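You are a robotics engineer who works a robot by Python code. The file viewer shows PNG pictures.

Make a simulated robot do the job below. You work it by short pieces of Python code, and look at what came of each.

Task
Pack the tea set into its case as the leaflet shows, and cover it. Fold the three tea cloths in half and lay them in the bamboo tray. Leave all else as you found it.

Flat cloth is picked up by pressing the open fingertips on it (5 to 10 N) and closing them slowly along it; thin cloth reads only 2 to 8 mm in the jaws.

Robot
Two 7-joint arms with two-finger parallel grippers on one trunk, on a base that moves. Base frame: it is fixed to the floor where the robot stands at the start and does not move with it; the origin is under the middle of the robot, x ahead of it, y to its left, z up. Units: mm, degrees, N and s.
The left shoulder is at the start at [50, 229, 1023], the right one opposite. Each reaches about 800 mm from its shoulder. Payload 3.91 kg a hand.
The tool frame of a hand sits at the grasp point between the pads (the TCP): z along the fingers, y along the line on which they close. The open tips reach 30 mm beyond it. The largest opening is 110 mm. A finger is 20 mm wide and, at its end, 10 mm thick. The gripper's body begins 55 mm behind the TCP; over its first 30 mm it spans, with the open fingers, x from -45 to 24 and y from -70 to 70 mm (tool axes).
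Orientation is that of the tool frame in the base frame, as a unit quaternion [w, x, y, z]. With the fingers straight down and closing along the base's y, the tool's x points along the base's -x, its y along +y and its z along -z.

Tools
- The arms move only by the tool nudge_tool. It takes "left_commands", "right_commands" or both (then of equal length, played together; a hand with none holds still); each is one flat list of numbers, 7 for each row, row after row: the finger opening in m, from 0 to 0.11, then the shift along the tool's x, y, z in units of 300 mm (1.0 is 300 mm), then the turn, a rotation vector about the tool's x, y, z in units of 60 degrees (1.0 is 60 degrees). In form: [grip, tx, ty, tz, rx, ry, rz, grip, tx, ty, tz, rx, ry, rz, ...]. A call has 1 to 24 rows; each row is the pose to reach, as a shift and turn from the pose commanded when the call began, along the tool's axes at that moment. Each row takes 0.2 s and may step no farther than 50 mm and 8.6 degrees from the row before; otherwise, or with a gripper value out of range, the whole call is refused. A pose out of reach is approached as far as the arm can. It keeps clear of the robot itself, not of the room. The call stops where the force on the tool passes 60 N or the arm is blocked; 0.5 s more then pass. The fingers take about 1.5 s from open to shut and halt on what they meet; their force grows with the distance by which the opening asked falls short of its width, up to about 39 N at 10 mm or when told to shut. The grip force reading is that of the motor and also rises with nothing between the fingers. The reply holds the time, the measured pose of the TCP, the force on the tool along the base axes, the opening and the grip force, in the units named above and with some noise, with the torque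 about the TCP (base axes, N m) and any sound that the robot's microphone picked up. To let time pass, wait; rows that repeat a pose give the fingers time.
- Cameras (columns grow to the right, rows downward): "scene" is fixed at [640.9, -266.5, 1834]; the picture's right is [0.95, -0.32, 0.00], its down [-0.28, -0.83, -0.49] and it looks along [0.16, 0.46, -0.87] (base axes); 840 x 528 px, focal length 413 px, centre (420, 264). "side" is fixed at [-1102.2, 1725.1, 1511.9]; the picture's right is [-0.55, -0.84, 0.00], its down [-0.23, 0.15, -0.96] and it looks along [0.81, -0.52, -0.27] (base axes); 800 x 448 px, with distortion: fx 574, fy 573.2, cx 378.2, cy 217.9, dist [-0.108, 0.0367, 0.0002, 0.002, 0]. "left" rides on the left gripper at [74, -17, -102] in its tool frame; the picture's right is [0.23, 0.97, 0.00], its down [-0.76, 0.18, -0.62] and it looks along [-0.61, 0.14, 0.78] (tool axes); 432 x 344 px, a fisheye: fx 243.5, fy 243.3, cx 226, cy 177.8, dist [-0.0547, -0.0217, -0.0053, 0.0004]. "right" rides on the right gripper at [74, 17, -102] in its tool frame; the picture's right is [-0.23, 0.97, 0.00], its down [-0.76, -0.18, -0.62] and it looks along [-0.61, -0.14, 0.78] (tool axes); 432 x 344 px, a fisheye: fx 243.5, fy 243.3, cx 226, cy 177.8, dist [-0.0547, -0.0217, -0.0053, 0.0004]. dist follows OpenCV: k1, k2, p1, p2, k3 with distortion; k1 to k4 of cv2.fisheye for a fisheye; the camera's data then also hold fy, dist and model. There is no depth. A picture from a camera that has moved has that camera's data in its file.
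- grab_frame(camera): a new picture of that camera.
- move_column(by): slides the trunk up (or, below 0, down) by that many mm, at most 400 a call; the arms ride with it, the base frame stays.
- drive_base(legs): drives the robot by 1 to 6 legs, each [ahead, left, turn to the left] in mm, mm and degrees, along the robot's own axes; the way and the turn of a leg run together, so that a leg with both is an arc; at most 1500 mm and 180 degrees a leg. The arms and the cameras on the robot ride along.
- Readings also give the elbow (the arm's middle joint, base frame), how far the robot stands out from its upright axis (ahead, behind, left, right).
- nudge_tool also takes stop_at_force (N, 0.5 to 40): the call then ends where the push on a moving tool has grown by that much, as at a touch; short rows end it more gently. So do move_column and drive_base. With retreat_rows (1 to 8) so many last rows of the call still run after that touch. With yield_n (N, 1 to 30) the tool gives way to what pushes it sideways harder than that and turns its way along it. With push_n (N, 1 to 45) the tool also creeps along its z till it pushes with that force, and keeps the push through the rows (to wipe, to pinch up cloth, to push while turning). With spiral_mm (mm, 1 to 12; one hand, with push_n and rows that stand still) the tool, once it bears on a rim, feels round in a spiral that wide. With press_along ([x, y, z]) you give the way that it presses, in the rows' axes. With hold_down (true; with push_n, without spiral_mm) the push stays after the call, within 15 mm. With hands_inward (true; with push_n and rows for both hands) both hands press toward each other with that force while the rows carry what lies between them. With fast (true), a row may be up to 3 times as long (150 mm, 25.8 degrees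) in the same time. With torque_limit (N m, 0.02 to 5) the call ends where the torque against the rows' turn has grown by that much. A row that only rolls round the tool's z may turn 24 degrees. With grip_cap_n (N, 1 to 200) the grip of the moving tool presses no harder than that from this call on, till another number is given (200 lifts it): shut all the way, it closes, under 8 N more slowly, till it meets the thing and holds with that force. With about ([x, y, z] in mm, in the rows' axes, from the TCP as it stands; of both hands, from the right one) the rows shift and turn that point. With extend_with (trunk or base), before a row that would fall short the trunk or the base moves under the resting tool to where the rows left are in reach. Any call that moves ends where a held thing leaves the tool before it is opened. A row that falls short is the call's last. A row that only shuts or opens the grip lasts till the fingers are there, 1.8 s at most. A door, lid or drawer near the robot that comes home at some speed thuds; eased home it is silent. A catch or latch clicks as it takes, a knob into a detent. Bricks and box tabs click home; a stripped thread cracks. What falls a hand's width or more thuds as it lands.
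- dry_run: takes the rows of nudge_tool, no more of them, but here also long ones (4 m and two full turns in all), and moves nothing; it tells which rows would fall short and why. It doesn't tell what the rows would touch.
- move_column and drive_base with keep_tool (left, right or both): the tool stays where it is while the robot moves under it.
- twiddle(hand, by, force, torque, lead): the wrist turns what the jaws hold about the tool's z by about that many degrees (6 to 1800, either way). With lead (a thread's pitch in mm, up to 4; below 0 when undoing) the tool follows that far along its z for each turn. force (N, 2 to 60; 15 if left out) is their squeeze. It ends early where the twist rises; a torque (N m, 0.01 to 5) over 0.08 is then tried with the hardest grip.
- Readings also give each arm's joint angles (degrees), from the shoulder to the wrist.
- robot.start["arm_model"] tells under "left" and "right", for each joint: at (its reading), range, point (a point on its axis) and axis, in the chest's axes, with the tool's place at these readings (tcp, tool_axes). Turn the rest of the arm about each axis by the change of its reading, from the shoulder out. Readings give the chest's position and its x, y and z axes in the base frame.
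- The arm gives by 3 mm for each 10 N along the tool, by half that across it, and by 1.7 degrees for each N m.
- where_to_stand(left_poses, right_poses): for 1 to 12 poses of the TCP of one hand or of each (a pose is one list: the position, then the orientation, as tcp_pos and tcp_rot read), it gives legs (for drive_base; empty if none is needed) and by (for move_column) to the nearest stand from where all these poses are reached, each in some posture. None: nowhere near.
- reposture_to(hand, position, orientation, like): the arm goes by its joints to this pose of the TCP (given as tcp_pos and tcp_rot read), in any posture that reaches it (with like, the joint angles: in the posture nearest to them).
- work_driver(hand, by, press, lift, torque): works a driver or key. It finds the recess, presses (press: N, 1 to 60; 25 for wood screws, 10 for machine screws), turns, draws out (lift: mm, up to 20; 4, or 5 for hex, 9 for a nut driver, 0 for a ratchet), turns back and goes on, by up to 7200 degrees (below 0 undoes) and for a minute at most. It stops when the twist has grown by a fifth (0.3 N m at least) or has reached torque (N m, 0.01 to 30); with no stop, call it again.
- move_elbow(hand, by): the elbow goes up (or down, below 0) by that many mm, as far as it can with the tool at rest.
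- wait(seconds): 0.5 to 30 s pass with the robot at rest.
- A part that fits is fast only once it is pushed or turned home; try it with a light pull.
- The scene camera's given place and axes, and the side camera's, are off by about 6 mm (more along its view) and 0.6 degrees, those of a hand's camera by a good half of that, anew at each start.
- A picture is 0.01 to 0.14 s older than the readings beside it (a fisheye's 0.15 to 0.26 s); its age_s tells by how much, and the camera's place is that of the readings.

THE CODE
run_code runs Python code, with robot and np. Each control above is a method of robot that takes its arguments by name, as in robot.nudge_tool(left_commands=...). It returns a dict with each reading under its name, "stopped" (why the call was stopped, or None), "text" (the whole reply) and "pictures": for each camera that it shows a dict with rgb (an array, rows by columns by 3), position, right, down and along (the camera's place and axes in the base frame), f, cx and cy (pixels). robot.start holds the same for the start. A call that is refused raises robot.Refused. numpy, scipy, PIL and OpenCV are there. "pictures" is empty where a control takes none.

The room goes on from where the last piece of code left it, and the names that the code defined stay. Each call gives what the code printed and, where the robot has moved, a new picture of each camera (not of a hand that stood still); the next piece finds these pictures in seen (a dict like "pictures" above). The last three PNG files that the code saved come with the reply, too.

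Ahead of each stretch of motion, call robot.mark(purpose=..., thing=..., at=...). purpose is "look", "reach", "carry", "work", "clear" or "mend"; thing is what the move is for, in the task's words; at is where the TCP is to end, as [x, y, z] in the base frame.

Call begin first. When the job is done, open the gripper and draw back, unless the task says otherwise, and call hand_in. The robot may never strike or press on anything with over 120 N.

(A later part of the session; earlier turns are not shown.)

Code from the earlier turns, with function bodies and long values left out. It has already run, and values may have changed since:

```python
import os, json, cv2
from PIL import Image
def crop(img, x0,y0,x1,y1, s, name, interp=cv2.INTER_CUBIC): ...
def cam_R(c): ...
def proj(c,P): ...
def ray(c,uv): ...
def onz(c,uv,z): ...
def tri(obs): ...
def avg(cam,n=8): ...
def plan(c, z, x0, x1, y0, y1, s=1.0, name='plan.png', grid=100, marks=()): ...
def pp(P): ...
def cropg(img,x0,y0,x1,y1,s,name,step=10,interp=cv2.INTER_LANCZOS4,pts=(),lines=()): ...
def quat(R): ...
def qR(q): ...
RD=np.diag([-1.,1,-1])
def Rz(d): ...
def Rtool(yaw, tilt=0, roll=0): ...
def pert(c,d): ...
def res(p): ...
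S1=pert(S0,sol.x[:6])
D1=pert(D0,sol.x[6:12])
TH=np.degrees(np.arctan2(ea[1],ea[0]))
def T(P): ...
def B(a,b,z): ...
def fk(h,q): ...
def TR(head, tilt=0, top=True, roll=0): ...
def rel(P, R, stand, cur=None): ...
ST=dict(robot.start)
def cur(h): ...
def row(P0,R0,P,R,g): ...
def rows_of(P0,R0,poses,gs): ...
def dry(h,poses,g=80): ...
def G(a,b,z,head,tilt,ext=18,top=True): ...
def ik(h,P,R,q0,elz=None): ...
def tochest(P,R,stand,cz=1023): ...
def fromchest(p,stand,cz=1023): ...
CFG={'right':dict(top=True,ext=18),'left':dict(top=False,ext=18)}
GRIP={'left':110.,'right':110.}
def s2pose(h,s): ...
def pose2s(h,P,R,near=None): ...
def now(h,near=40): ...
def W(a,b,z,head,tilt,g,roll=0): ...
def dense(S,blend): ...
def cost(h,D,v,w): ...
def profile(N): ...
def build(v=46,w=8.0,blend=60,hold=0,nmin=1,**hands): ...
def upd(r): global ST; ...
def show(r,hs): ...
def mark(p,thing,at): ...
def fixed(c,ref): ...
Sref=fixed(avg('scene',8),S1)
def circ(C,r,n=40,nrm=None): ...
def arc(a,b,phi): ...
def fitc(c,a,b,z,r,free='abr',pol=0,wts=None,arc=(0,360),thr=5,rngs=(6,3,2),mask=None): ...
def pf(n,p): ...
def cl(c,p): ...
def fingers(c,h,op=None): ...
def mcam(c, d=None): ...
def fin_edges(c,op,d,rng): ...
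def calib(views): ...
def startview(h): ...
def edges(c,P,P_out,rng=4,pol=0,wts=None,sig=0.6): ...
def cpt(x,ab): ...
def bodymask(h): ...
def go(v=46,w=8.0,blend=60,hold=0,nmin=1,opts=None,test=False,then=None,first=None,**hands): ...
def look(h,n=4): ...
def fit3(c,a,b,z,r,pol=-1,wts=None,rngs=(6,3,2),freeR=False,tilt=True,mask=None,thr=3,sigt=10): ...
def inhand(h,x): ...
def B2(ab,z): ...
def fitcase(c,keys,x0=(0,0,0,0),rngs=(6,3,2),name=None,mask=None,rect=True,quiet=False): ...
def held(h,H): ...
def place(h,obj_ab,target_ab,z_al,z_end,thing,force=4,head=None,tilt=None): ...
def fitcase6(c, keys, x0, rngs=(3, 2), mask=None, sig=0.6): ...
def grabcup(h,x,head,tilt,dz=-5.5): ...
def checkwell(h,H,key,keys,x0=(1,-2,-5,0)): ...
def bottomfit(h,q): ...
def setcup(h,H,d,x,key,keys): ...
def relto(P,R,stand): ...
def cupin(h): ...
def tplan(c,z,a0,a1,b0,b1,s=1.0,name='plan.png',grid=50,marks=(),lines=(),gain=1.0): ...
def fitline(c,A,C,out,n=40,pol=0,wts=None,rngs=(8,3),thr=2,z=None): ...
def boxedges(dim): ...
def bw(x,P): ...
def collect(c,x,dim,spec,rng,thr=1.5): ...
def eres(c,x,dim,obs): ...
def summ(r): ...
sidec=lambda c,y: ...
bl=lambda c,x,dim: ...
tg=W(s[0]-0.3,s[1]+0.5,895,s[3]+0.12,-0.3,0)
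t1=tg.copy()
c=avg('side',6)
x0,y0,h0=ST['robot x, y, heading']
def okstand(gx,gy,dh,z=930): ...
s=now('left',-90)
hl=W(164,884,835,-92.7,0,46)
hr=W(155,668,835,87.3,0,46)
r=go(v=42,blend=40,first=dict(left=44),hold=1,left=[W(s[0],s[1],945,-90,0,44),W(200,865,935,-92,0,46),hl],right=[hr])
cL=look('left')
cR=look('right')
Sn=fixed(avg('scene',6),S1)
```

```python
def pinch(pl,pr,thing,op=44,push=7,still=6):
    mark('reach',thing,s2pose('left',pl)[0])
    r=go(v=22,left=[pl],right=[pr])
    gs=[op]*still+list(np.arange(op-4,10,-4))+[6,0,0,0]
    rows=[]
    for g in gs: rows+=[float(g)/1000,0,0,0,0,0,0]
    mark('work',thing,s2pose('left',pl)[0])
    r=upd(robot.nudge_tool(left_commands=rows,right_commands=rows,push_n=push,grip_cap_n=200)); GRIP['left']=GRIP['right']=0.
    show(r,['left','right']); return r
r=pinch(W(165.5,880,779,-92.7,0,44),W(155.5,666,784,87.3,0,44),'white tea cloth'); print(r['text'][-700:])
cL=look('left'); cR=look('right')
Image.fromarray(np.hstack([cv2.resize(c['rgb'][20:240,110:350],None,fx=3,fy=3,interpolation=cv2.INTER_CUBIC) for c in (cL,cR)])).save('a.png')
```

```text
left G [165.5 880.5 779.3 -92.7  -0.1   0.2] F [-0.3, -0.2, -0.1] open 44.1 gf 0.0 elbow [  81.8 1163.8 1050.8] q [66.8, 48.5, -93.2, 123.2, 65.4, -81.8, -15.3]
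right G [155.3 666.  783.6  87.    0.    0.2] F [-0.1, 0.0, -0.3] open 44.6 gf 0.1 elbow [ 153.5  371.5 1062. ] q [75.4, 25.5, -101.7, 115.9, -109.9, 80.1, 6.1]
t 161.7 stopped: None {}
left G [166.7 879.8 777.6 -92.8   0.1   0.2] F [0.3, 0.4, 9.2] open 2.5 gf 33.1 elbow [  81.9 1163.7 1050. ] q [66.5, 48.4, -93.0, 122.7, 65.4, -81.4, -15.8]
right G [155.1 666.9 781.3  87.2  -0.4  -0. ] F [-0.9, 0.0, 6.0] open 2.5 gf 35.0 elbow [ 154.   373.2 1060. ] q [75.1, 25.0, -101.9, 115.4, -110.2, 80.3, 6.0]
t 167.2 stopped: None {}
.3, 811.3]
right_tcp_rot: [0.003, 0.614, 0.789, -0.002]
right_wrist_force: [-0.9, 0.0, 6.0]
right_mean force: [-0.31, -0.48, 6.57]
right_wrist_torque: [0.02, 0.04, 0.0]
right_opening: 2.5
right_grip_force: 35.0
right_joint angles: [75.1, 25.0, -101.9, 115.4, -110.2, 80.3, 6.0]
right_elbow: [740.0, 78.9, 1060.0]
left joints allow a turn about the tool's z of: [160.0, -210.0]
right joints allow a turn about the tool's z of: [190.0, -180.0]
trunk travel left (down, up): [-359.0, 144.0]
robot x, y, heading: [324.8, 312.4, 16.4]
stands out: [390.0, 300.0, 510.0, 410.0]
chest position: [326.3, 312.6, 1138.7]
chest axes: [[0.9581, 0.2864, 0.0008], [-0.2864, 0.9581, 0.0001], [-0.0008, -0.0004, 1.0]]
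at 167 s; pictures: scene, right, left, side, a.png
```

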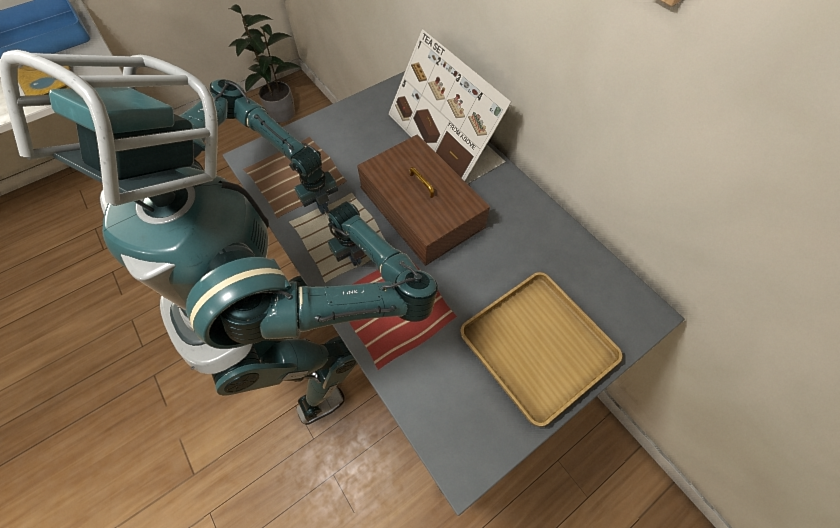

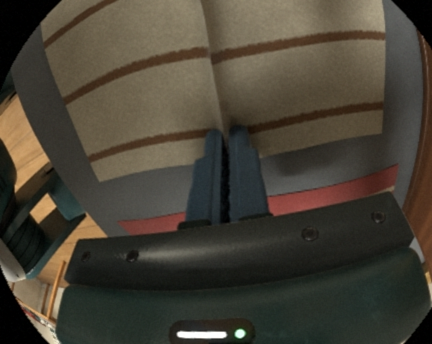

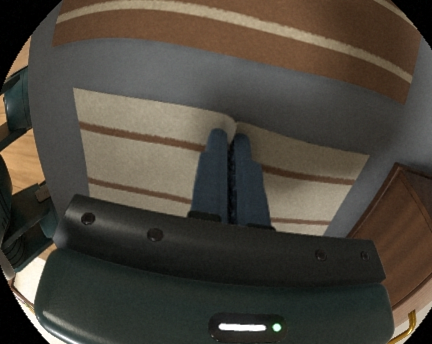

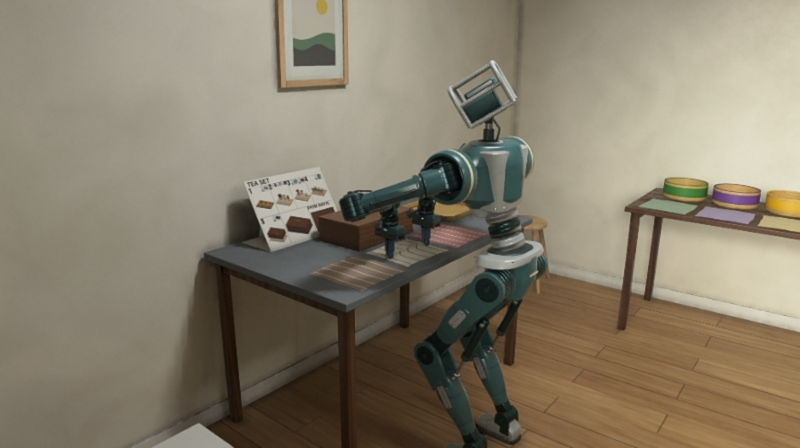

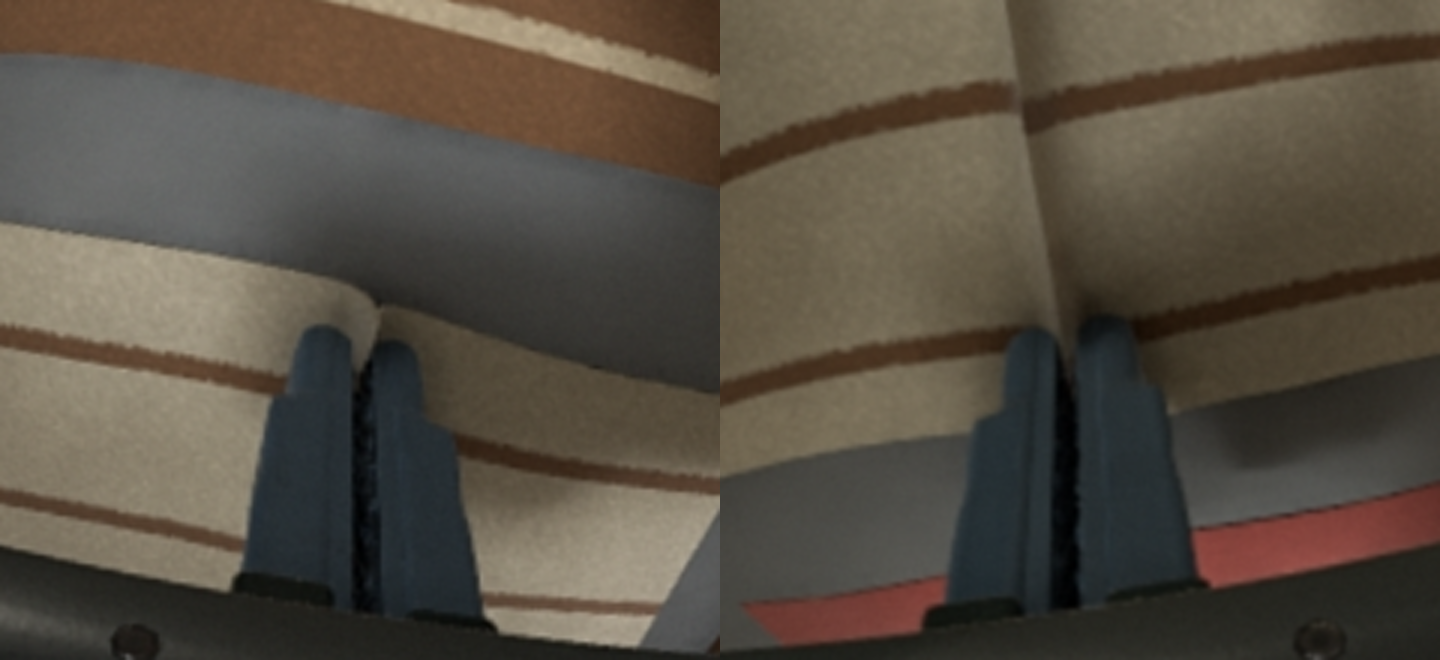

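```python
def lift(thing,dz=160):
    sl=now('left',-90); sr=now('right',90); tl=sl.copy(); tr=sr.copy(); tl[2]+=dz; tr[2]+=dz; tl[4:6]=0; tr[4:6]=0
    mark('work',thing,s2pose('left',tl)[0])
    return go(v=20,hold=1,left=[tl],right=[tr])
ZL,ZR=now('left')[2],now('right')[2]
r=lift('white tea cloth')
cL=look('left'); cR=look('right'); Dn=fixed(avg('side',6),D1); Sn=fixed(avg('scene',6),S1)
cropg(Dn['rgb'],345,165,465,285,8,'a.png',step=0); cropg(Sn['rgb'],270,140,420,300,6,'b.png',step=0)
Image.fromarray(np.hstack([cv2.resize(c['rgb'][0:240,110:350],None,fx=3,fy=3,interpolation=cv2.INTER_CUBIC) for c in (cL,cR)])).save('c.png')
```

```text
left G [165.8 879.1 934.6 -92.7  -0.   -0.3] F [0.2, -2.3, -0.3] open 2.5 gf 33.6 elbow [  95.5 1168.  1118. ] q [84.2, 49.6, -79.7, 129.5, 91.0, -97.1, -12.7]
right G [154.9 665.7 938.   87.2   0.3   0.1] F [-0.3, 1.9, -0.2] open 2.5 gf 35.4 elbow [ 160.9  364.9 1138.9] q [90.1, 26.9, -85.8, 122.0, -87.6, 93.3, 7.7]
t 169.9 stopped: None {}
at 170 s; pictures: scene, right, left, side, a.png, b.png, c.png
```

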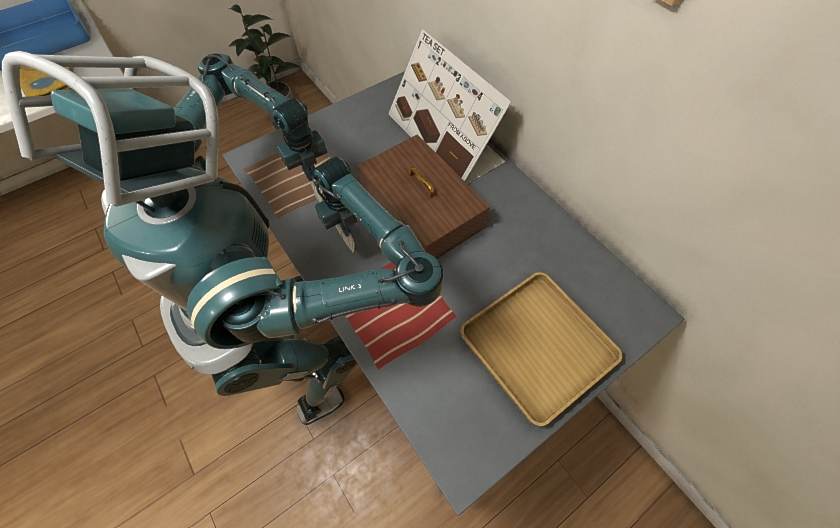

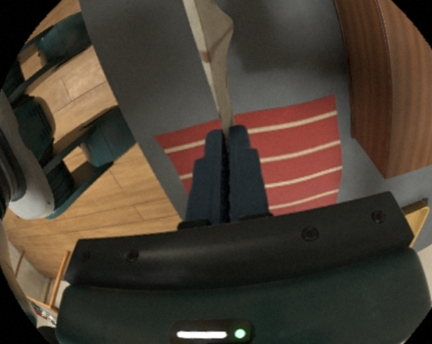

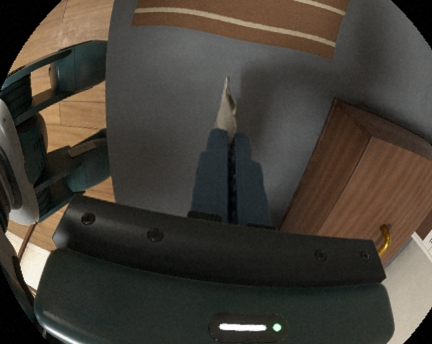

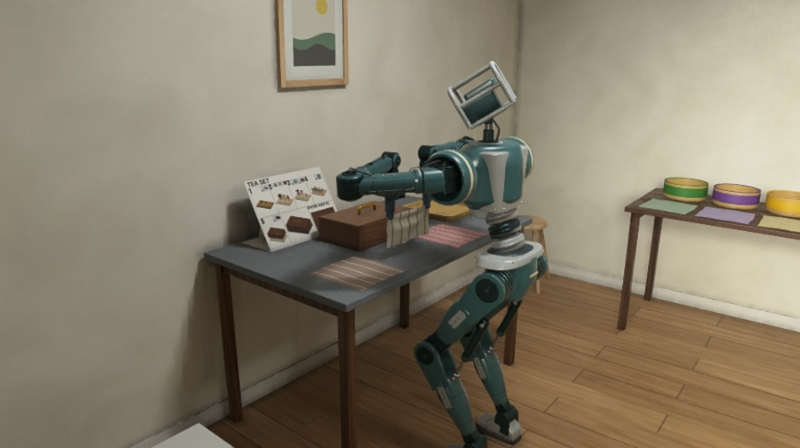

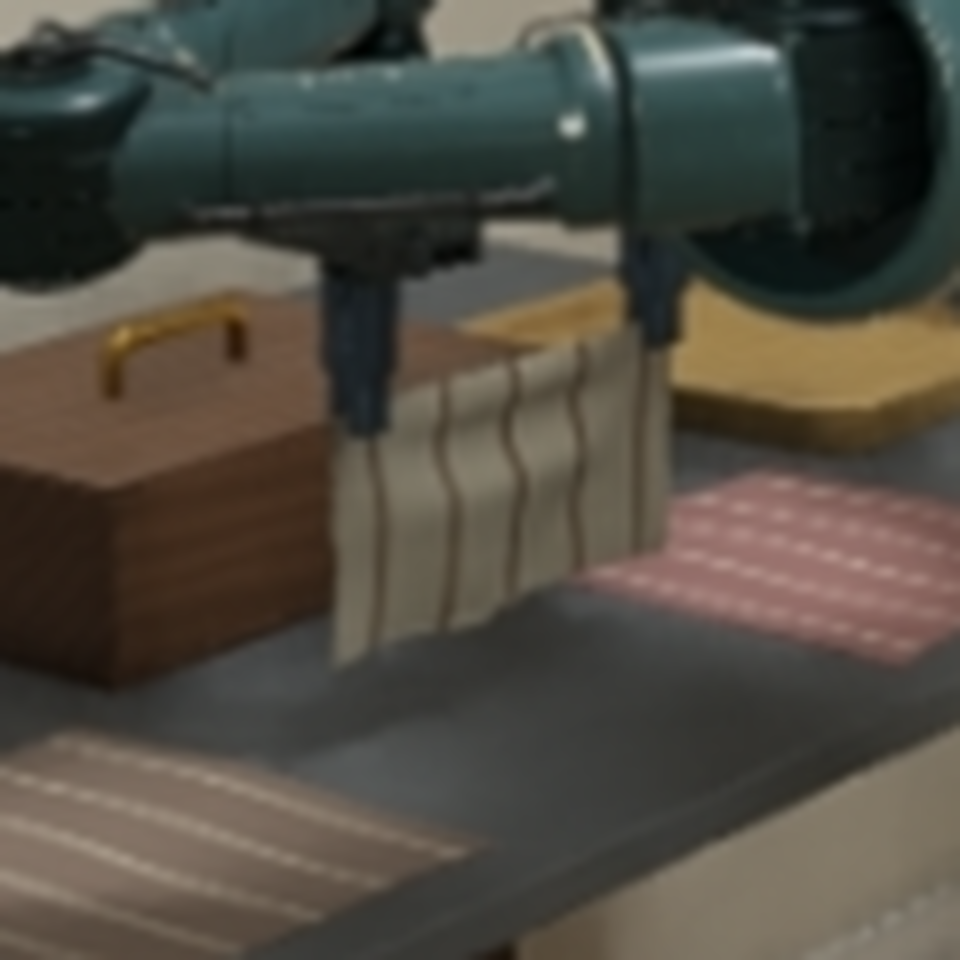

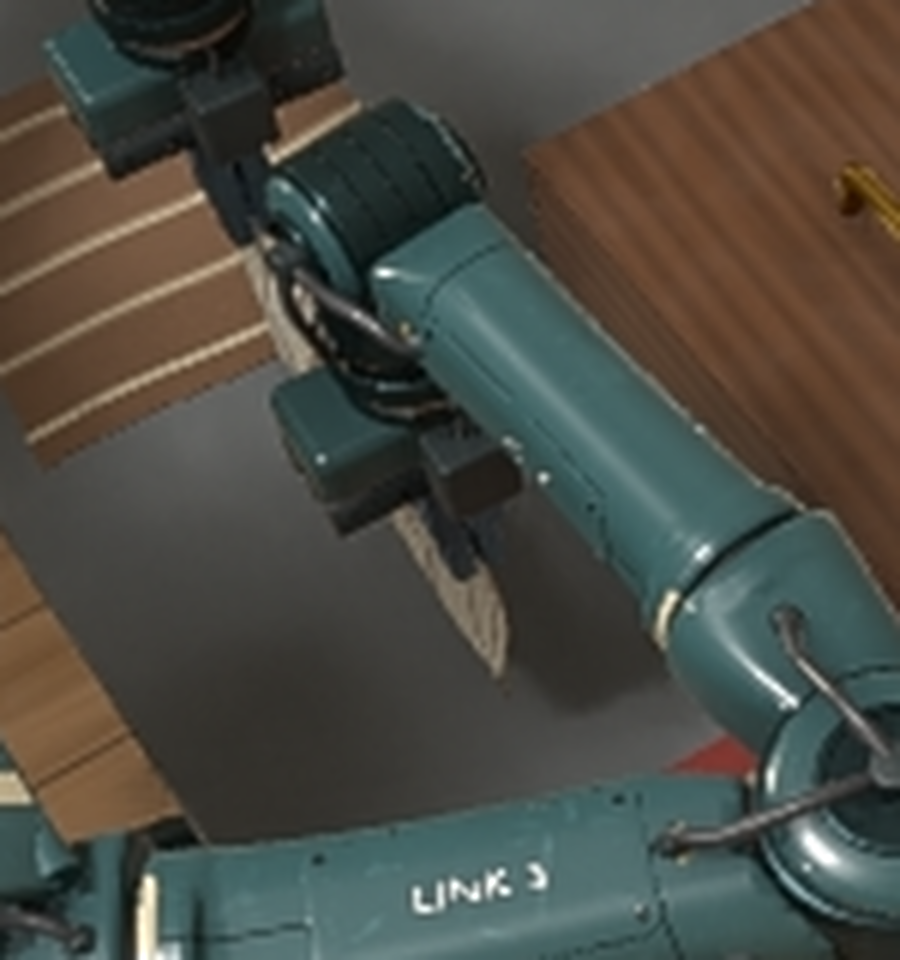

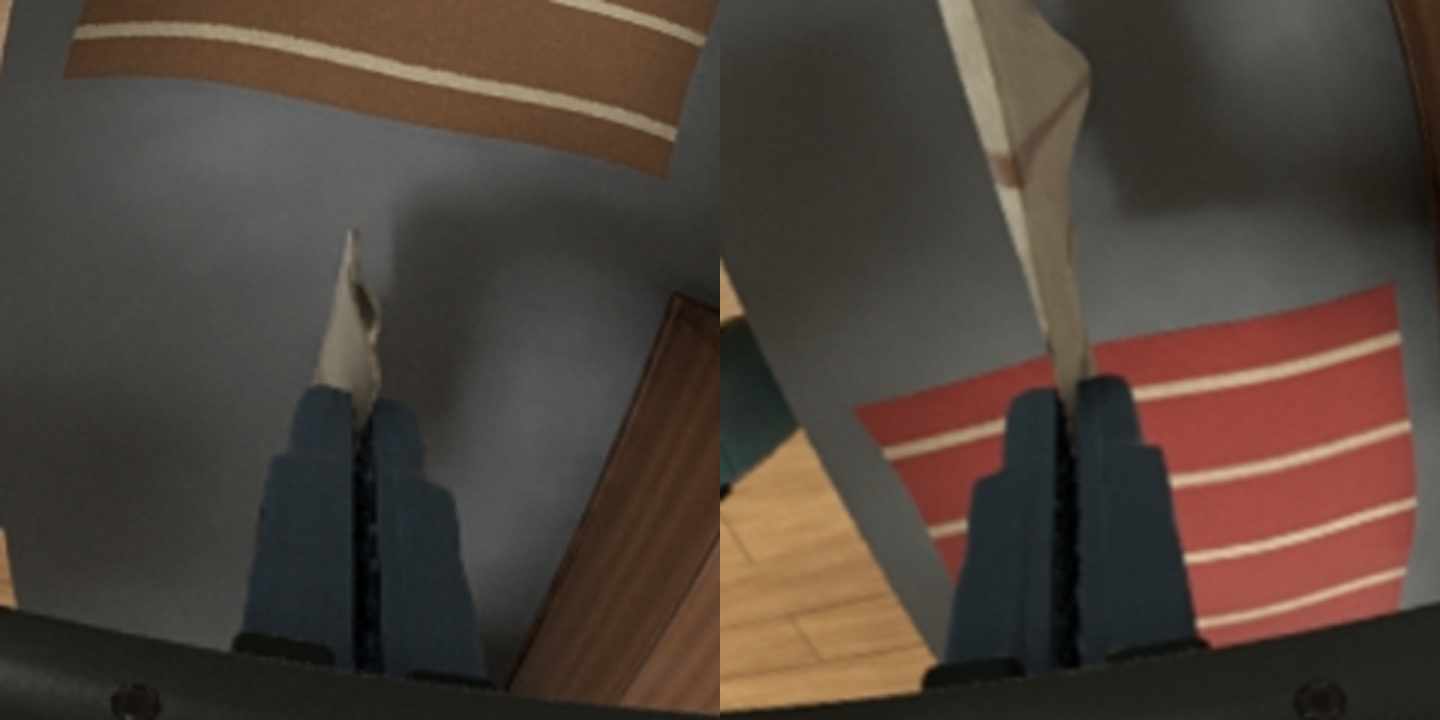

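```python
print(tri([(Dn,(345+335/8-.5,165+667/8-.5)),(cL,(110+353/3-.5,228/3-.5))]), T(tri([(Dn,(345+335/8-.5,165+667/8-.5)),(cL,(110+353/3-.5,228/3-.5))])[0]))
TS=(-168,350,-8)
def span(): return float(np.linalg.norm((now('left')-now('right'))[:2]))
SP=span()-1; print(SP)
FL,FR=ZL+3,ZR+3   # tray floor in each arm's own readings
BC=176.5
def pair(a,h,roll,g=0,bc=None):
    bc=BC if bc is None else bc
    return W(a,bc+SP/2,FL+h,-90,0,g,roll),W(a,bc-SP/2,FR+h,90,0,g,-roll)
def go2(ps,**k): return go(left=[p[0] for p in ps],right=[p[1] for p in ps],**k)
path=[pair(540,137,35),pair(532,103,34),pair(424,12,28)]
for i,h in enumerate(('left','right')):
    print(h,dry(h,[relto(*s2pose(h,p[i]),TS) for p in path],0))
```

```text
(array([597.1, 583.1, 825.5]), [1.5, 1.5]) [164.7 897.2 825.5]
212.70952591810828
left every row is in reach
right every row is in reach
at 170 s; pictures: scene, side
```

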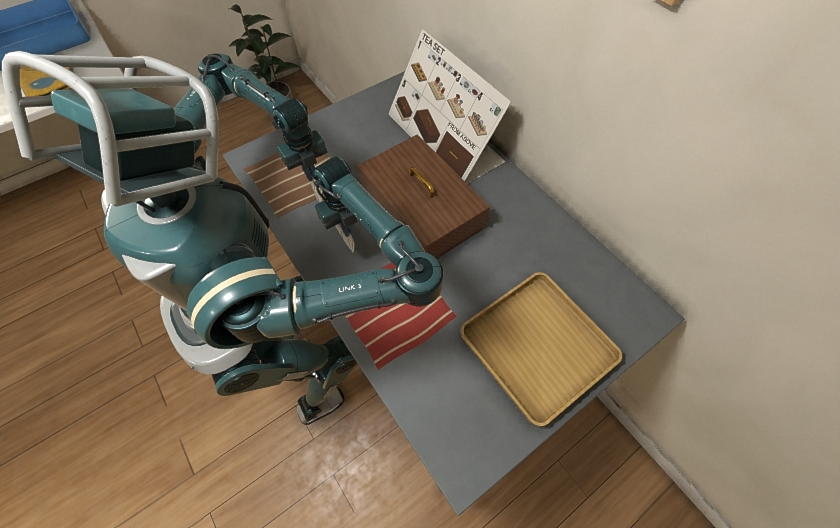

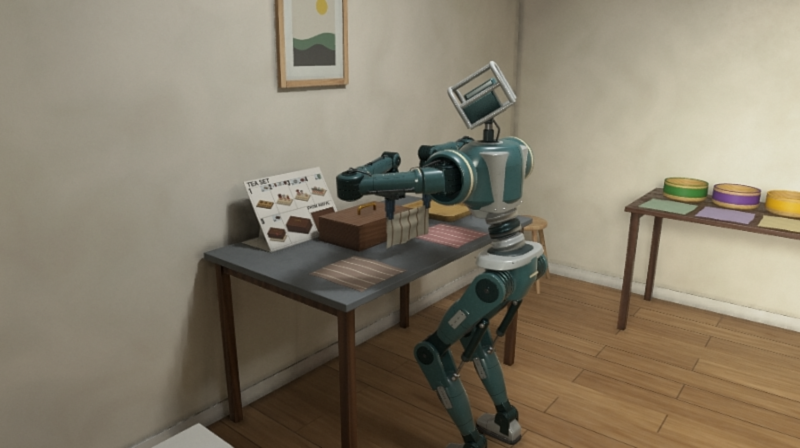

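```python
SP=span()-2
p=pair(540,142,35)
mark('carry','white tea cloth',s2pose('left',p[0])[0])
r=upd(robot.drive_base(legs=[arc(*TS)])); show(r,['left','right']); x,y,hd=r['robot x, y, heading']; print(T([x,y,0]),hd-TH)
assert r['stopped'] is None
r=go2([p],v=30,w=5,hold=2)
cL=look('left'); cR=look('right'); Dn=fixed(avg('side',6),D1); Sn=fixed(avg('scene',6),S1)
cropg(Dn['rgb'],380,140,500,240,8,'a.png',step=0); cropg(Sn['rgb'],440,200,650,440,4,'b.png',step=0)
tplan(cL,FL+24,250,600,100,400,3,name='c.png');
```

```text
left G [193.7 472.  933.9 -99.8  -0.2  -0.3] F [0.1, -1.9, -0.1] open 2.5 gf 33.7 elbow [ 159.6  767.8 1117.9] q [84.1, 49.6, -79.7, 129.5, 90.9, -97.1, -12.7]
right G [156.2 261.7 937.7  80.2   0.3   0.1] F [-0.2, 1.7, -0.3] open 2.5 gf 34.9 elbow [ 124.9  -37.2 1138.1] q [90.1, 26.8, -85.8, 122.0, -87.6, 93.3, 7.7]
t 173.9 stopped: None {}
[-161.2  355.2    0. ] -7.681614646899423
left G [539.7 282.8 922.5 -90.   -0.1  35.1] F [-0.5, 0.9, -0.6] open 2.5 gf 33.3 elbow [ 219.8  513.1 1113.8] q [85.3, -0.4, -88.0, 45.9, 55.2, -68.6, -29.9]
right G [539.8  70.9 927.   89.9  -0.1 -35. ] F [0.1, -0.2, -0.8] open 2.5 gf 34.5 elbow [ 129.2  -26.7 1116.1] q [85.3, 24.7, -86.7, 55.1, -109.9, 56.8, -62.2]
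t 178.1 stopped: None {}
at 179 s; pictures: scene, right, left, side, a.png, b.png, c.png
```

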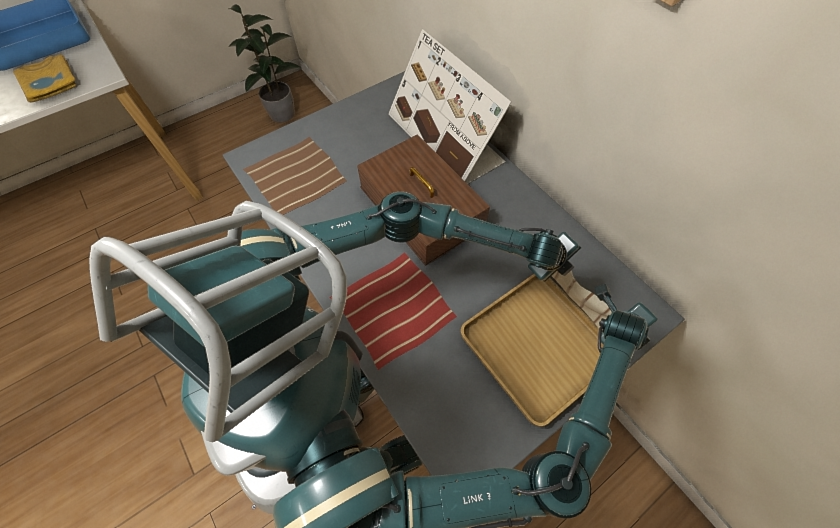

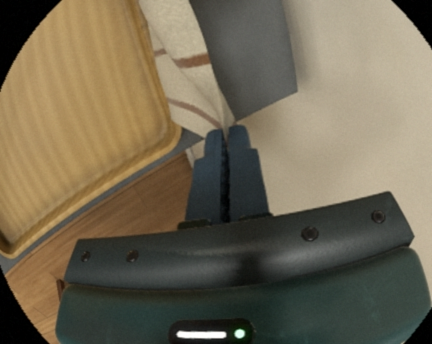

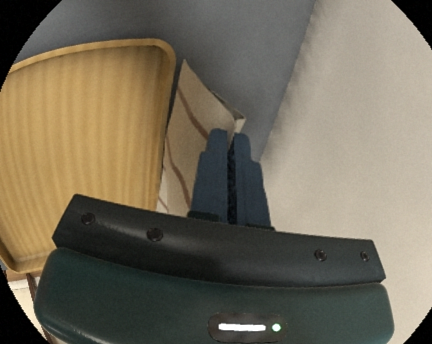

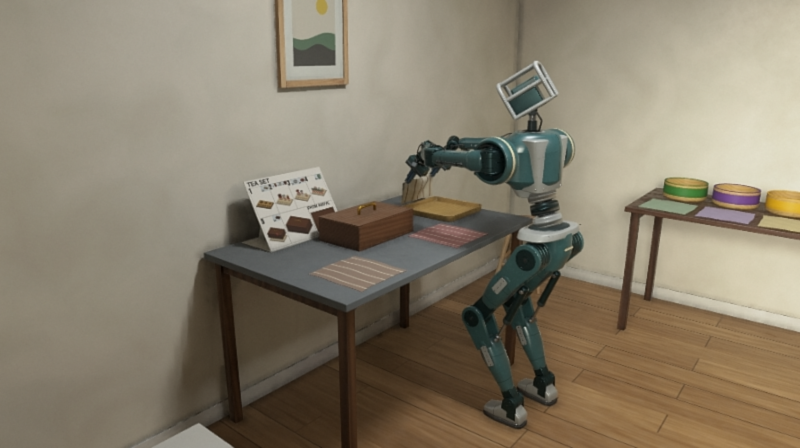

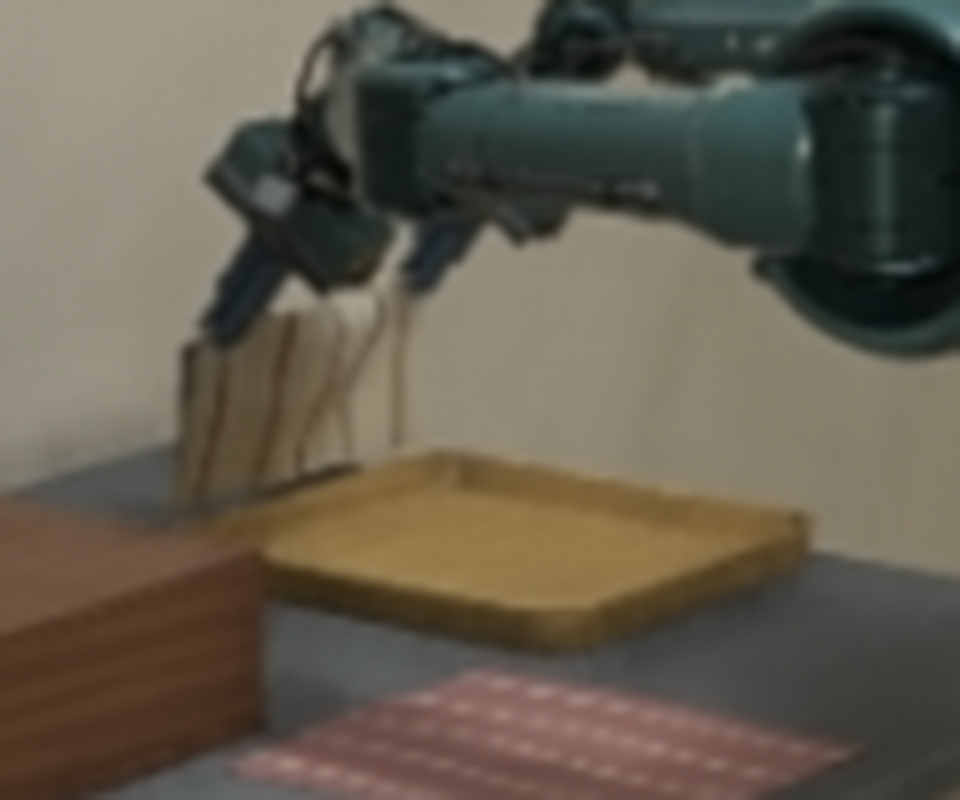

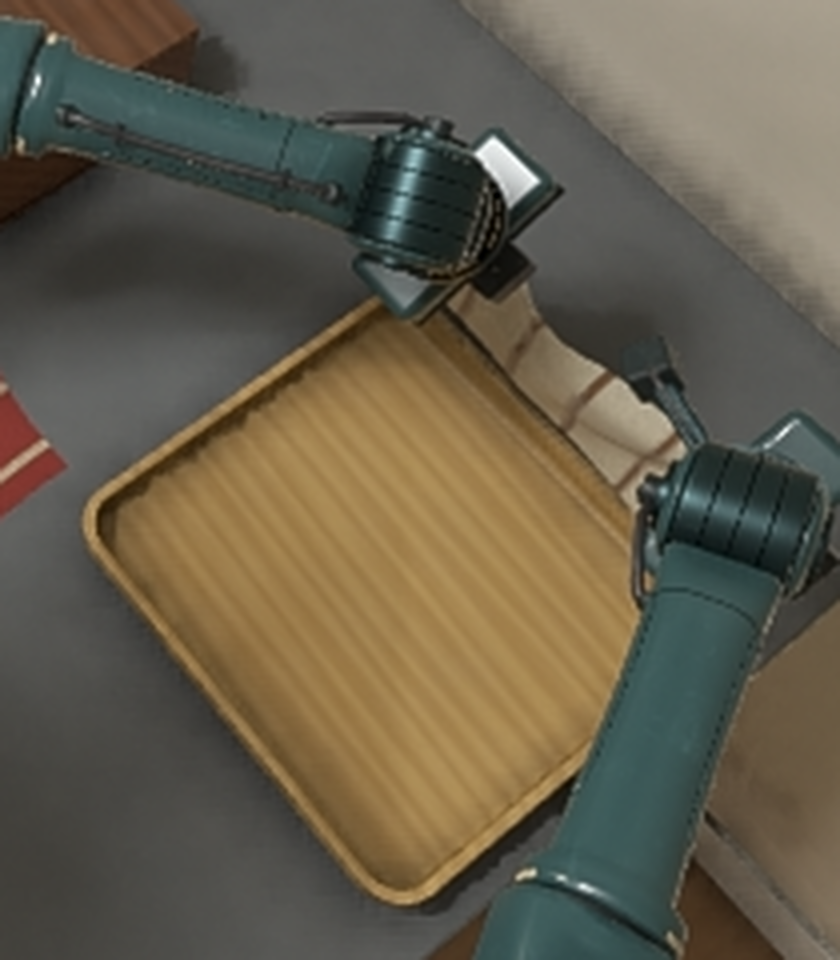

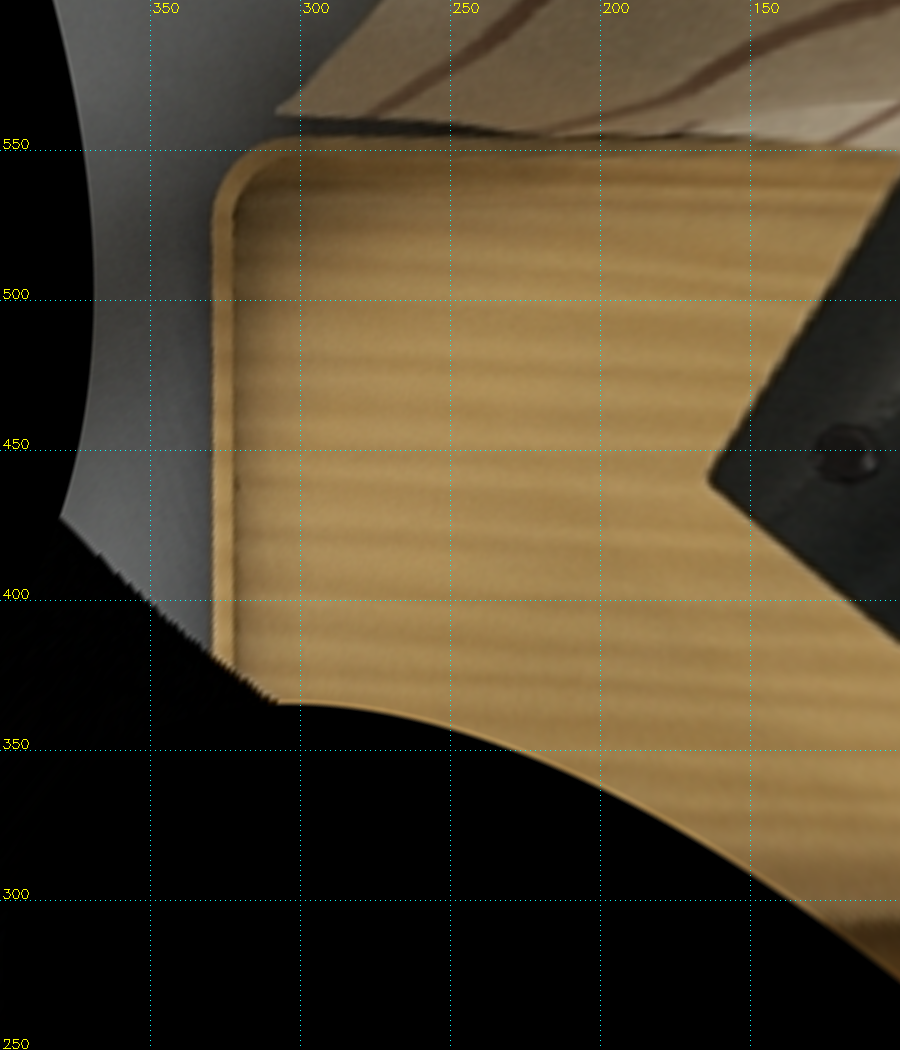

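```python
SP+=1.5
path=[pair(520,134,33),pair(513,106,31),pair(418,12,27)]
mark('carry','white tea cloth',s2pose('left',path[-1][0])[0])
r=go2(path,v=13,w=5,blend=14,hold=1)
cL=look('left'); cR=look('right'); Dn=fixed(avg('side',6),D1); Sn=fixed(avg('scene',6),S1)
cropg(Dn['rgb'],380,160,500,240,8,'a.png',step=0); cropg(Sn['rgb'],440,220,650,440,4,'b.png',step=0)
Image.fromarray(np.hstack([tplan(cL,FL+3,330,580,150,350,3,name=None),tplan(cR,FR+3,330,580,0,200,3,name=None)])).save('c.png')
```

```text
left G [418.2 283.  792.4 -90.1   0.1  27.2] F [0.0, 0.5, -0.2] open 2.5 gf 33.4 elbow [ 214.4  559.9 1047.9] q [73.7, 8.0, -93.8, 71.9, 49.2, -72.8, -10.3]
right G [417.9  69.9 795.8  90.   -0.  -26.8] F [0.3, -0.1, -0.6] open 2.5 gf 34.6 elbow [  74.3  -89.6 1067. ] q [74.4, 39.2, -92.5, 82.2, -119.8, 55.8, -44.9]
t 182.1 stopped: None {}
at 182 s; pictures: scene, right, left, side, a.png, b.png, c.png
```

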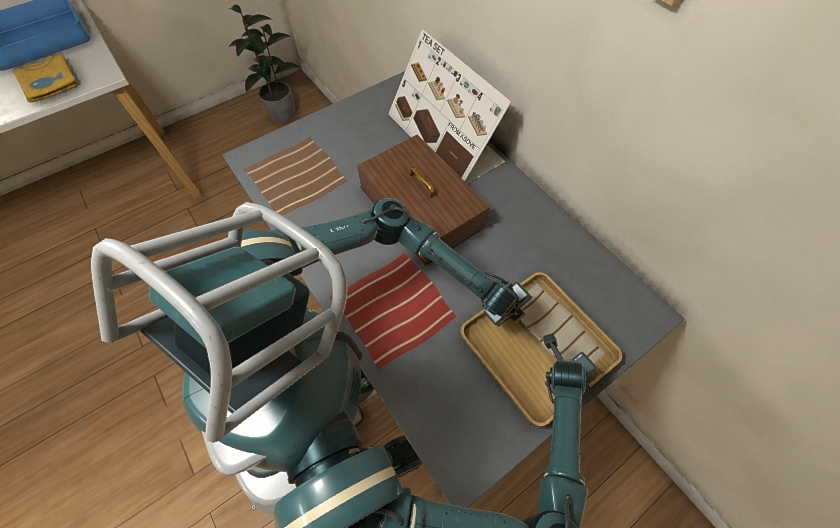

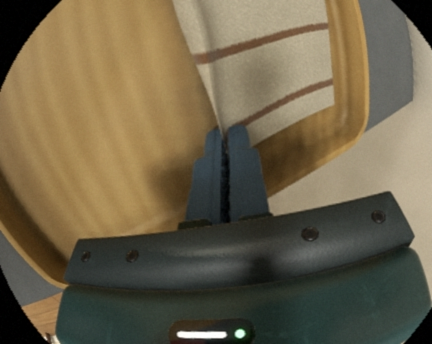

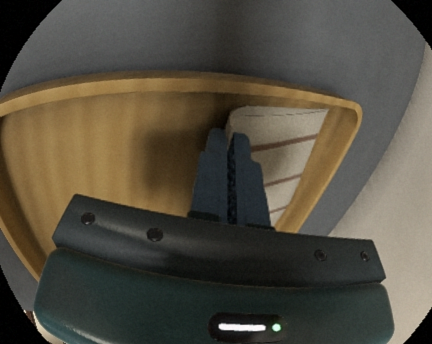

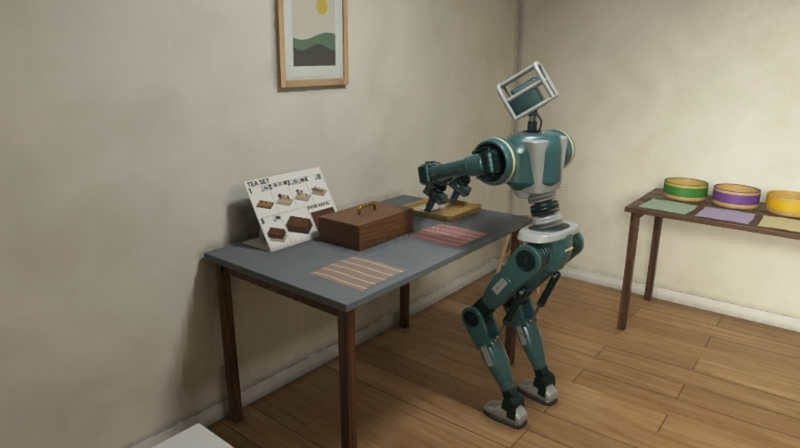

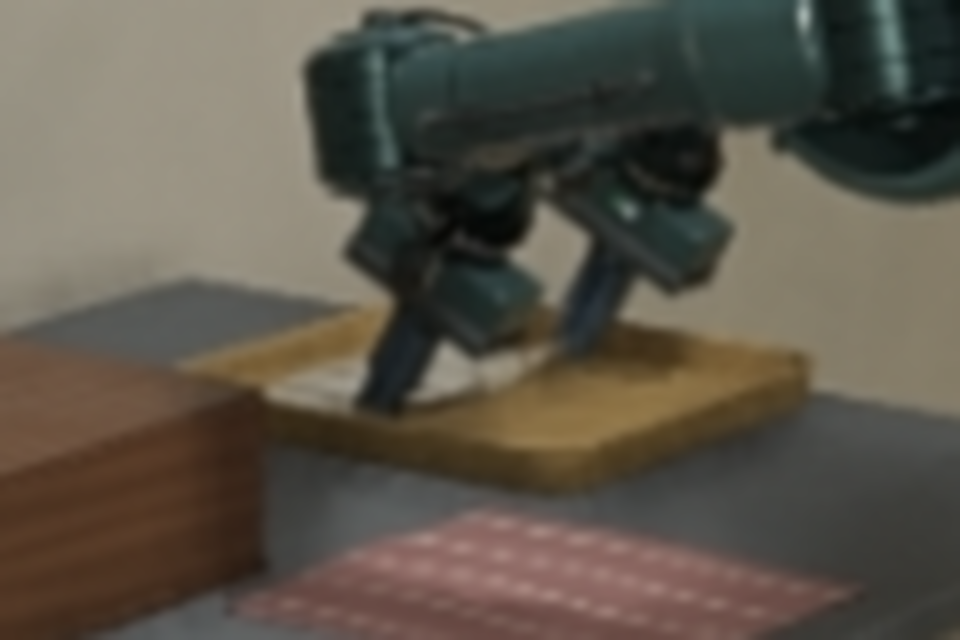

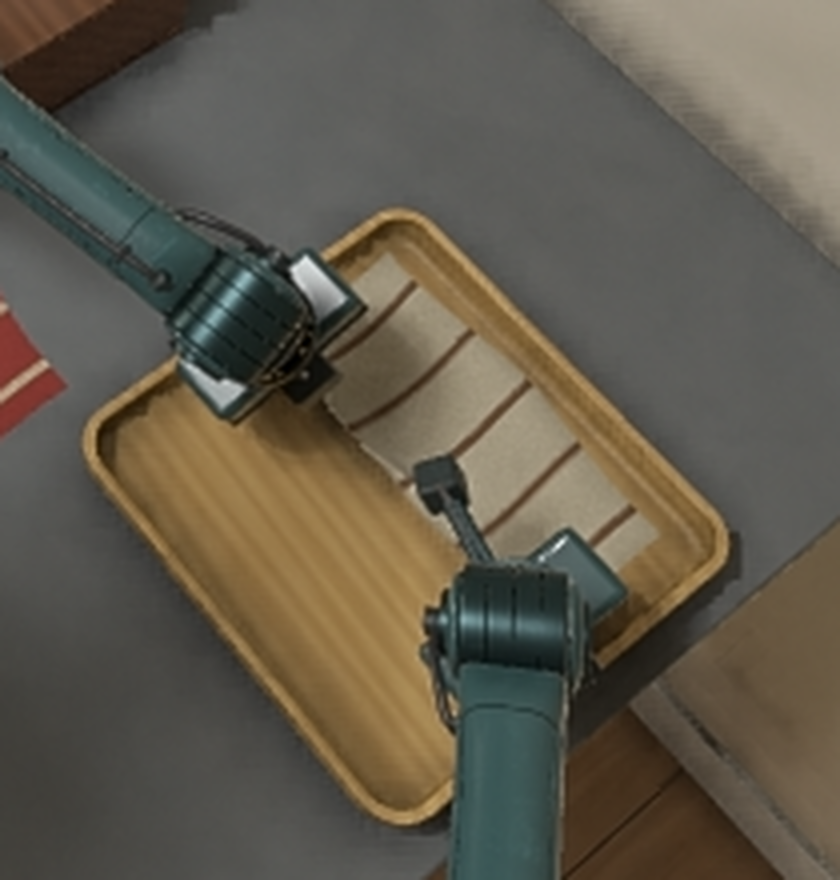

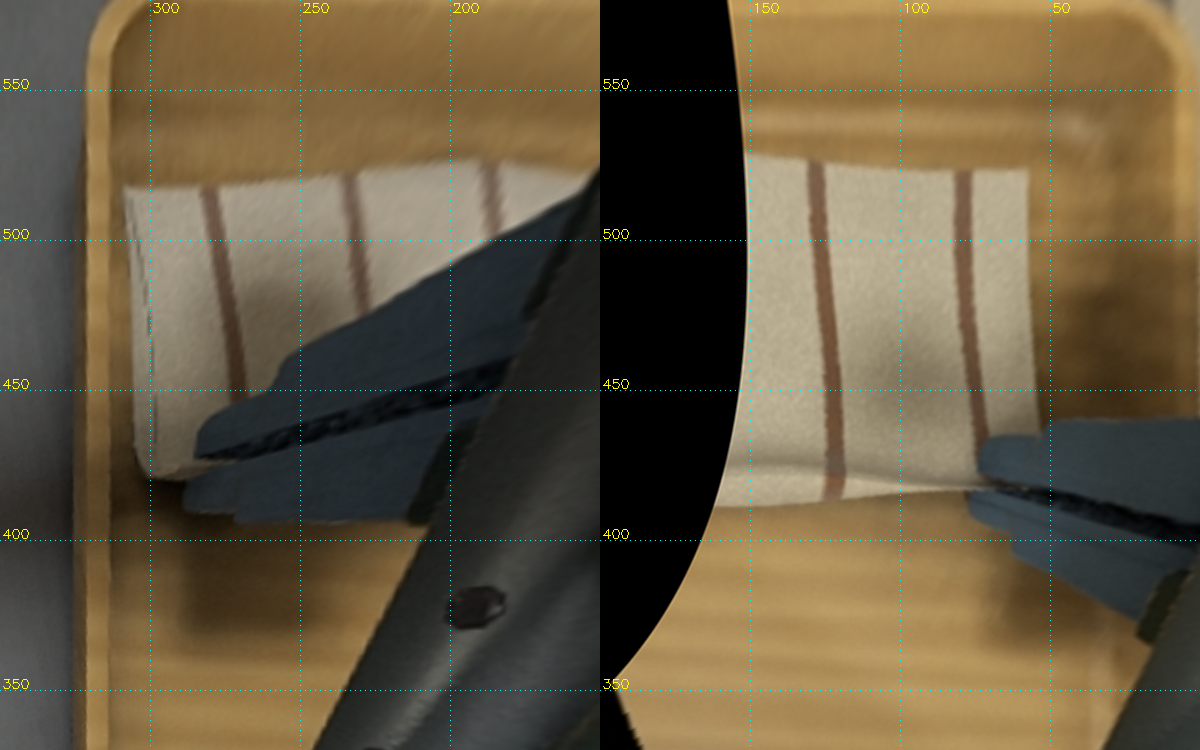

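```python
def release(a,h,roll,nextL,nextR,thing,via=()):
    mark('clear',thing,s2pose('left',pair(a-48,h+62,roll)[0])[0])
    ps=[pair(a-18,h+12,roll,20),pair(a-48,h+62,roll-4,26)]+list(via)+[(nextL,nextR)]
    return go2(ps,v=36,w=7,blend=22,hold=1,first=dict(left=18,right=18))
r=release(418,12,27,W(160,590,835,-90,0,44),W(160,375,838,90,0,44),'white tea cloth')
cL=look('left'); cR=look('right'); Sn=fixed(avg('scene',6),S1)
tplan(Sn,787,230,580,0,360,3,name='a.png')
Image.fromarray(np.hstack([tplan(cL,773,0,330,450,660,3,name=None),tplan(cR,778,0,330,300,480,3,name=None)])).save('b.png')
```

```text
left G [159.6 589.4 836.8 -89.9   0.   -0.4] F [-0.2, -0.1, -0.2] open 43.5 gf 0.0 elbow [  38.9  859.1 1106.1] q [69.5, 77.0, -87.8, 137.6, 74.1, -81.7, -20.7]
right G [159.8 374.5 837.6  90.1   0.2  -0.4] F [-0.1, -0.3, -0.1] open 43.9 gf 0.0 elbow [ 155.5   72.8 1063. ] q [76.5, 5.3, -92.7, 105.5, -104.4, 89.7, 3.0]
t 186.2 stopped: None {}
at 186 s; pictures: scene, right, left, side, a.png, b.png
```

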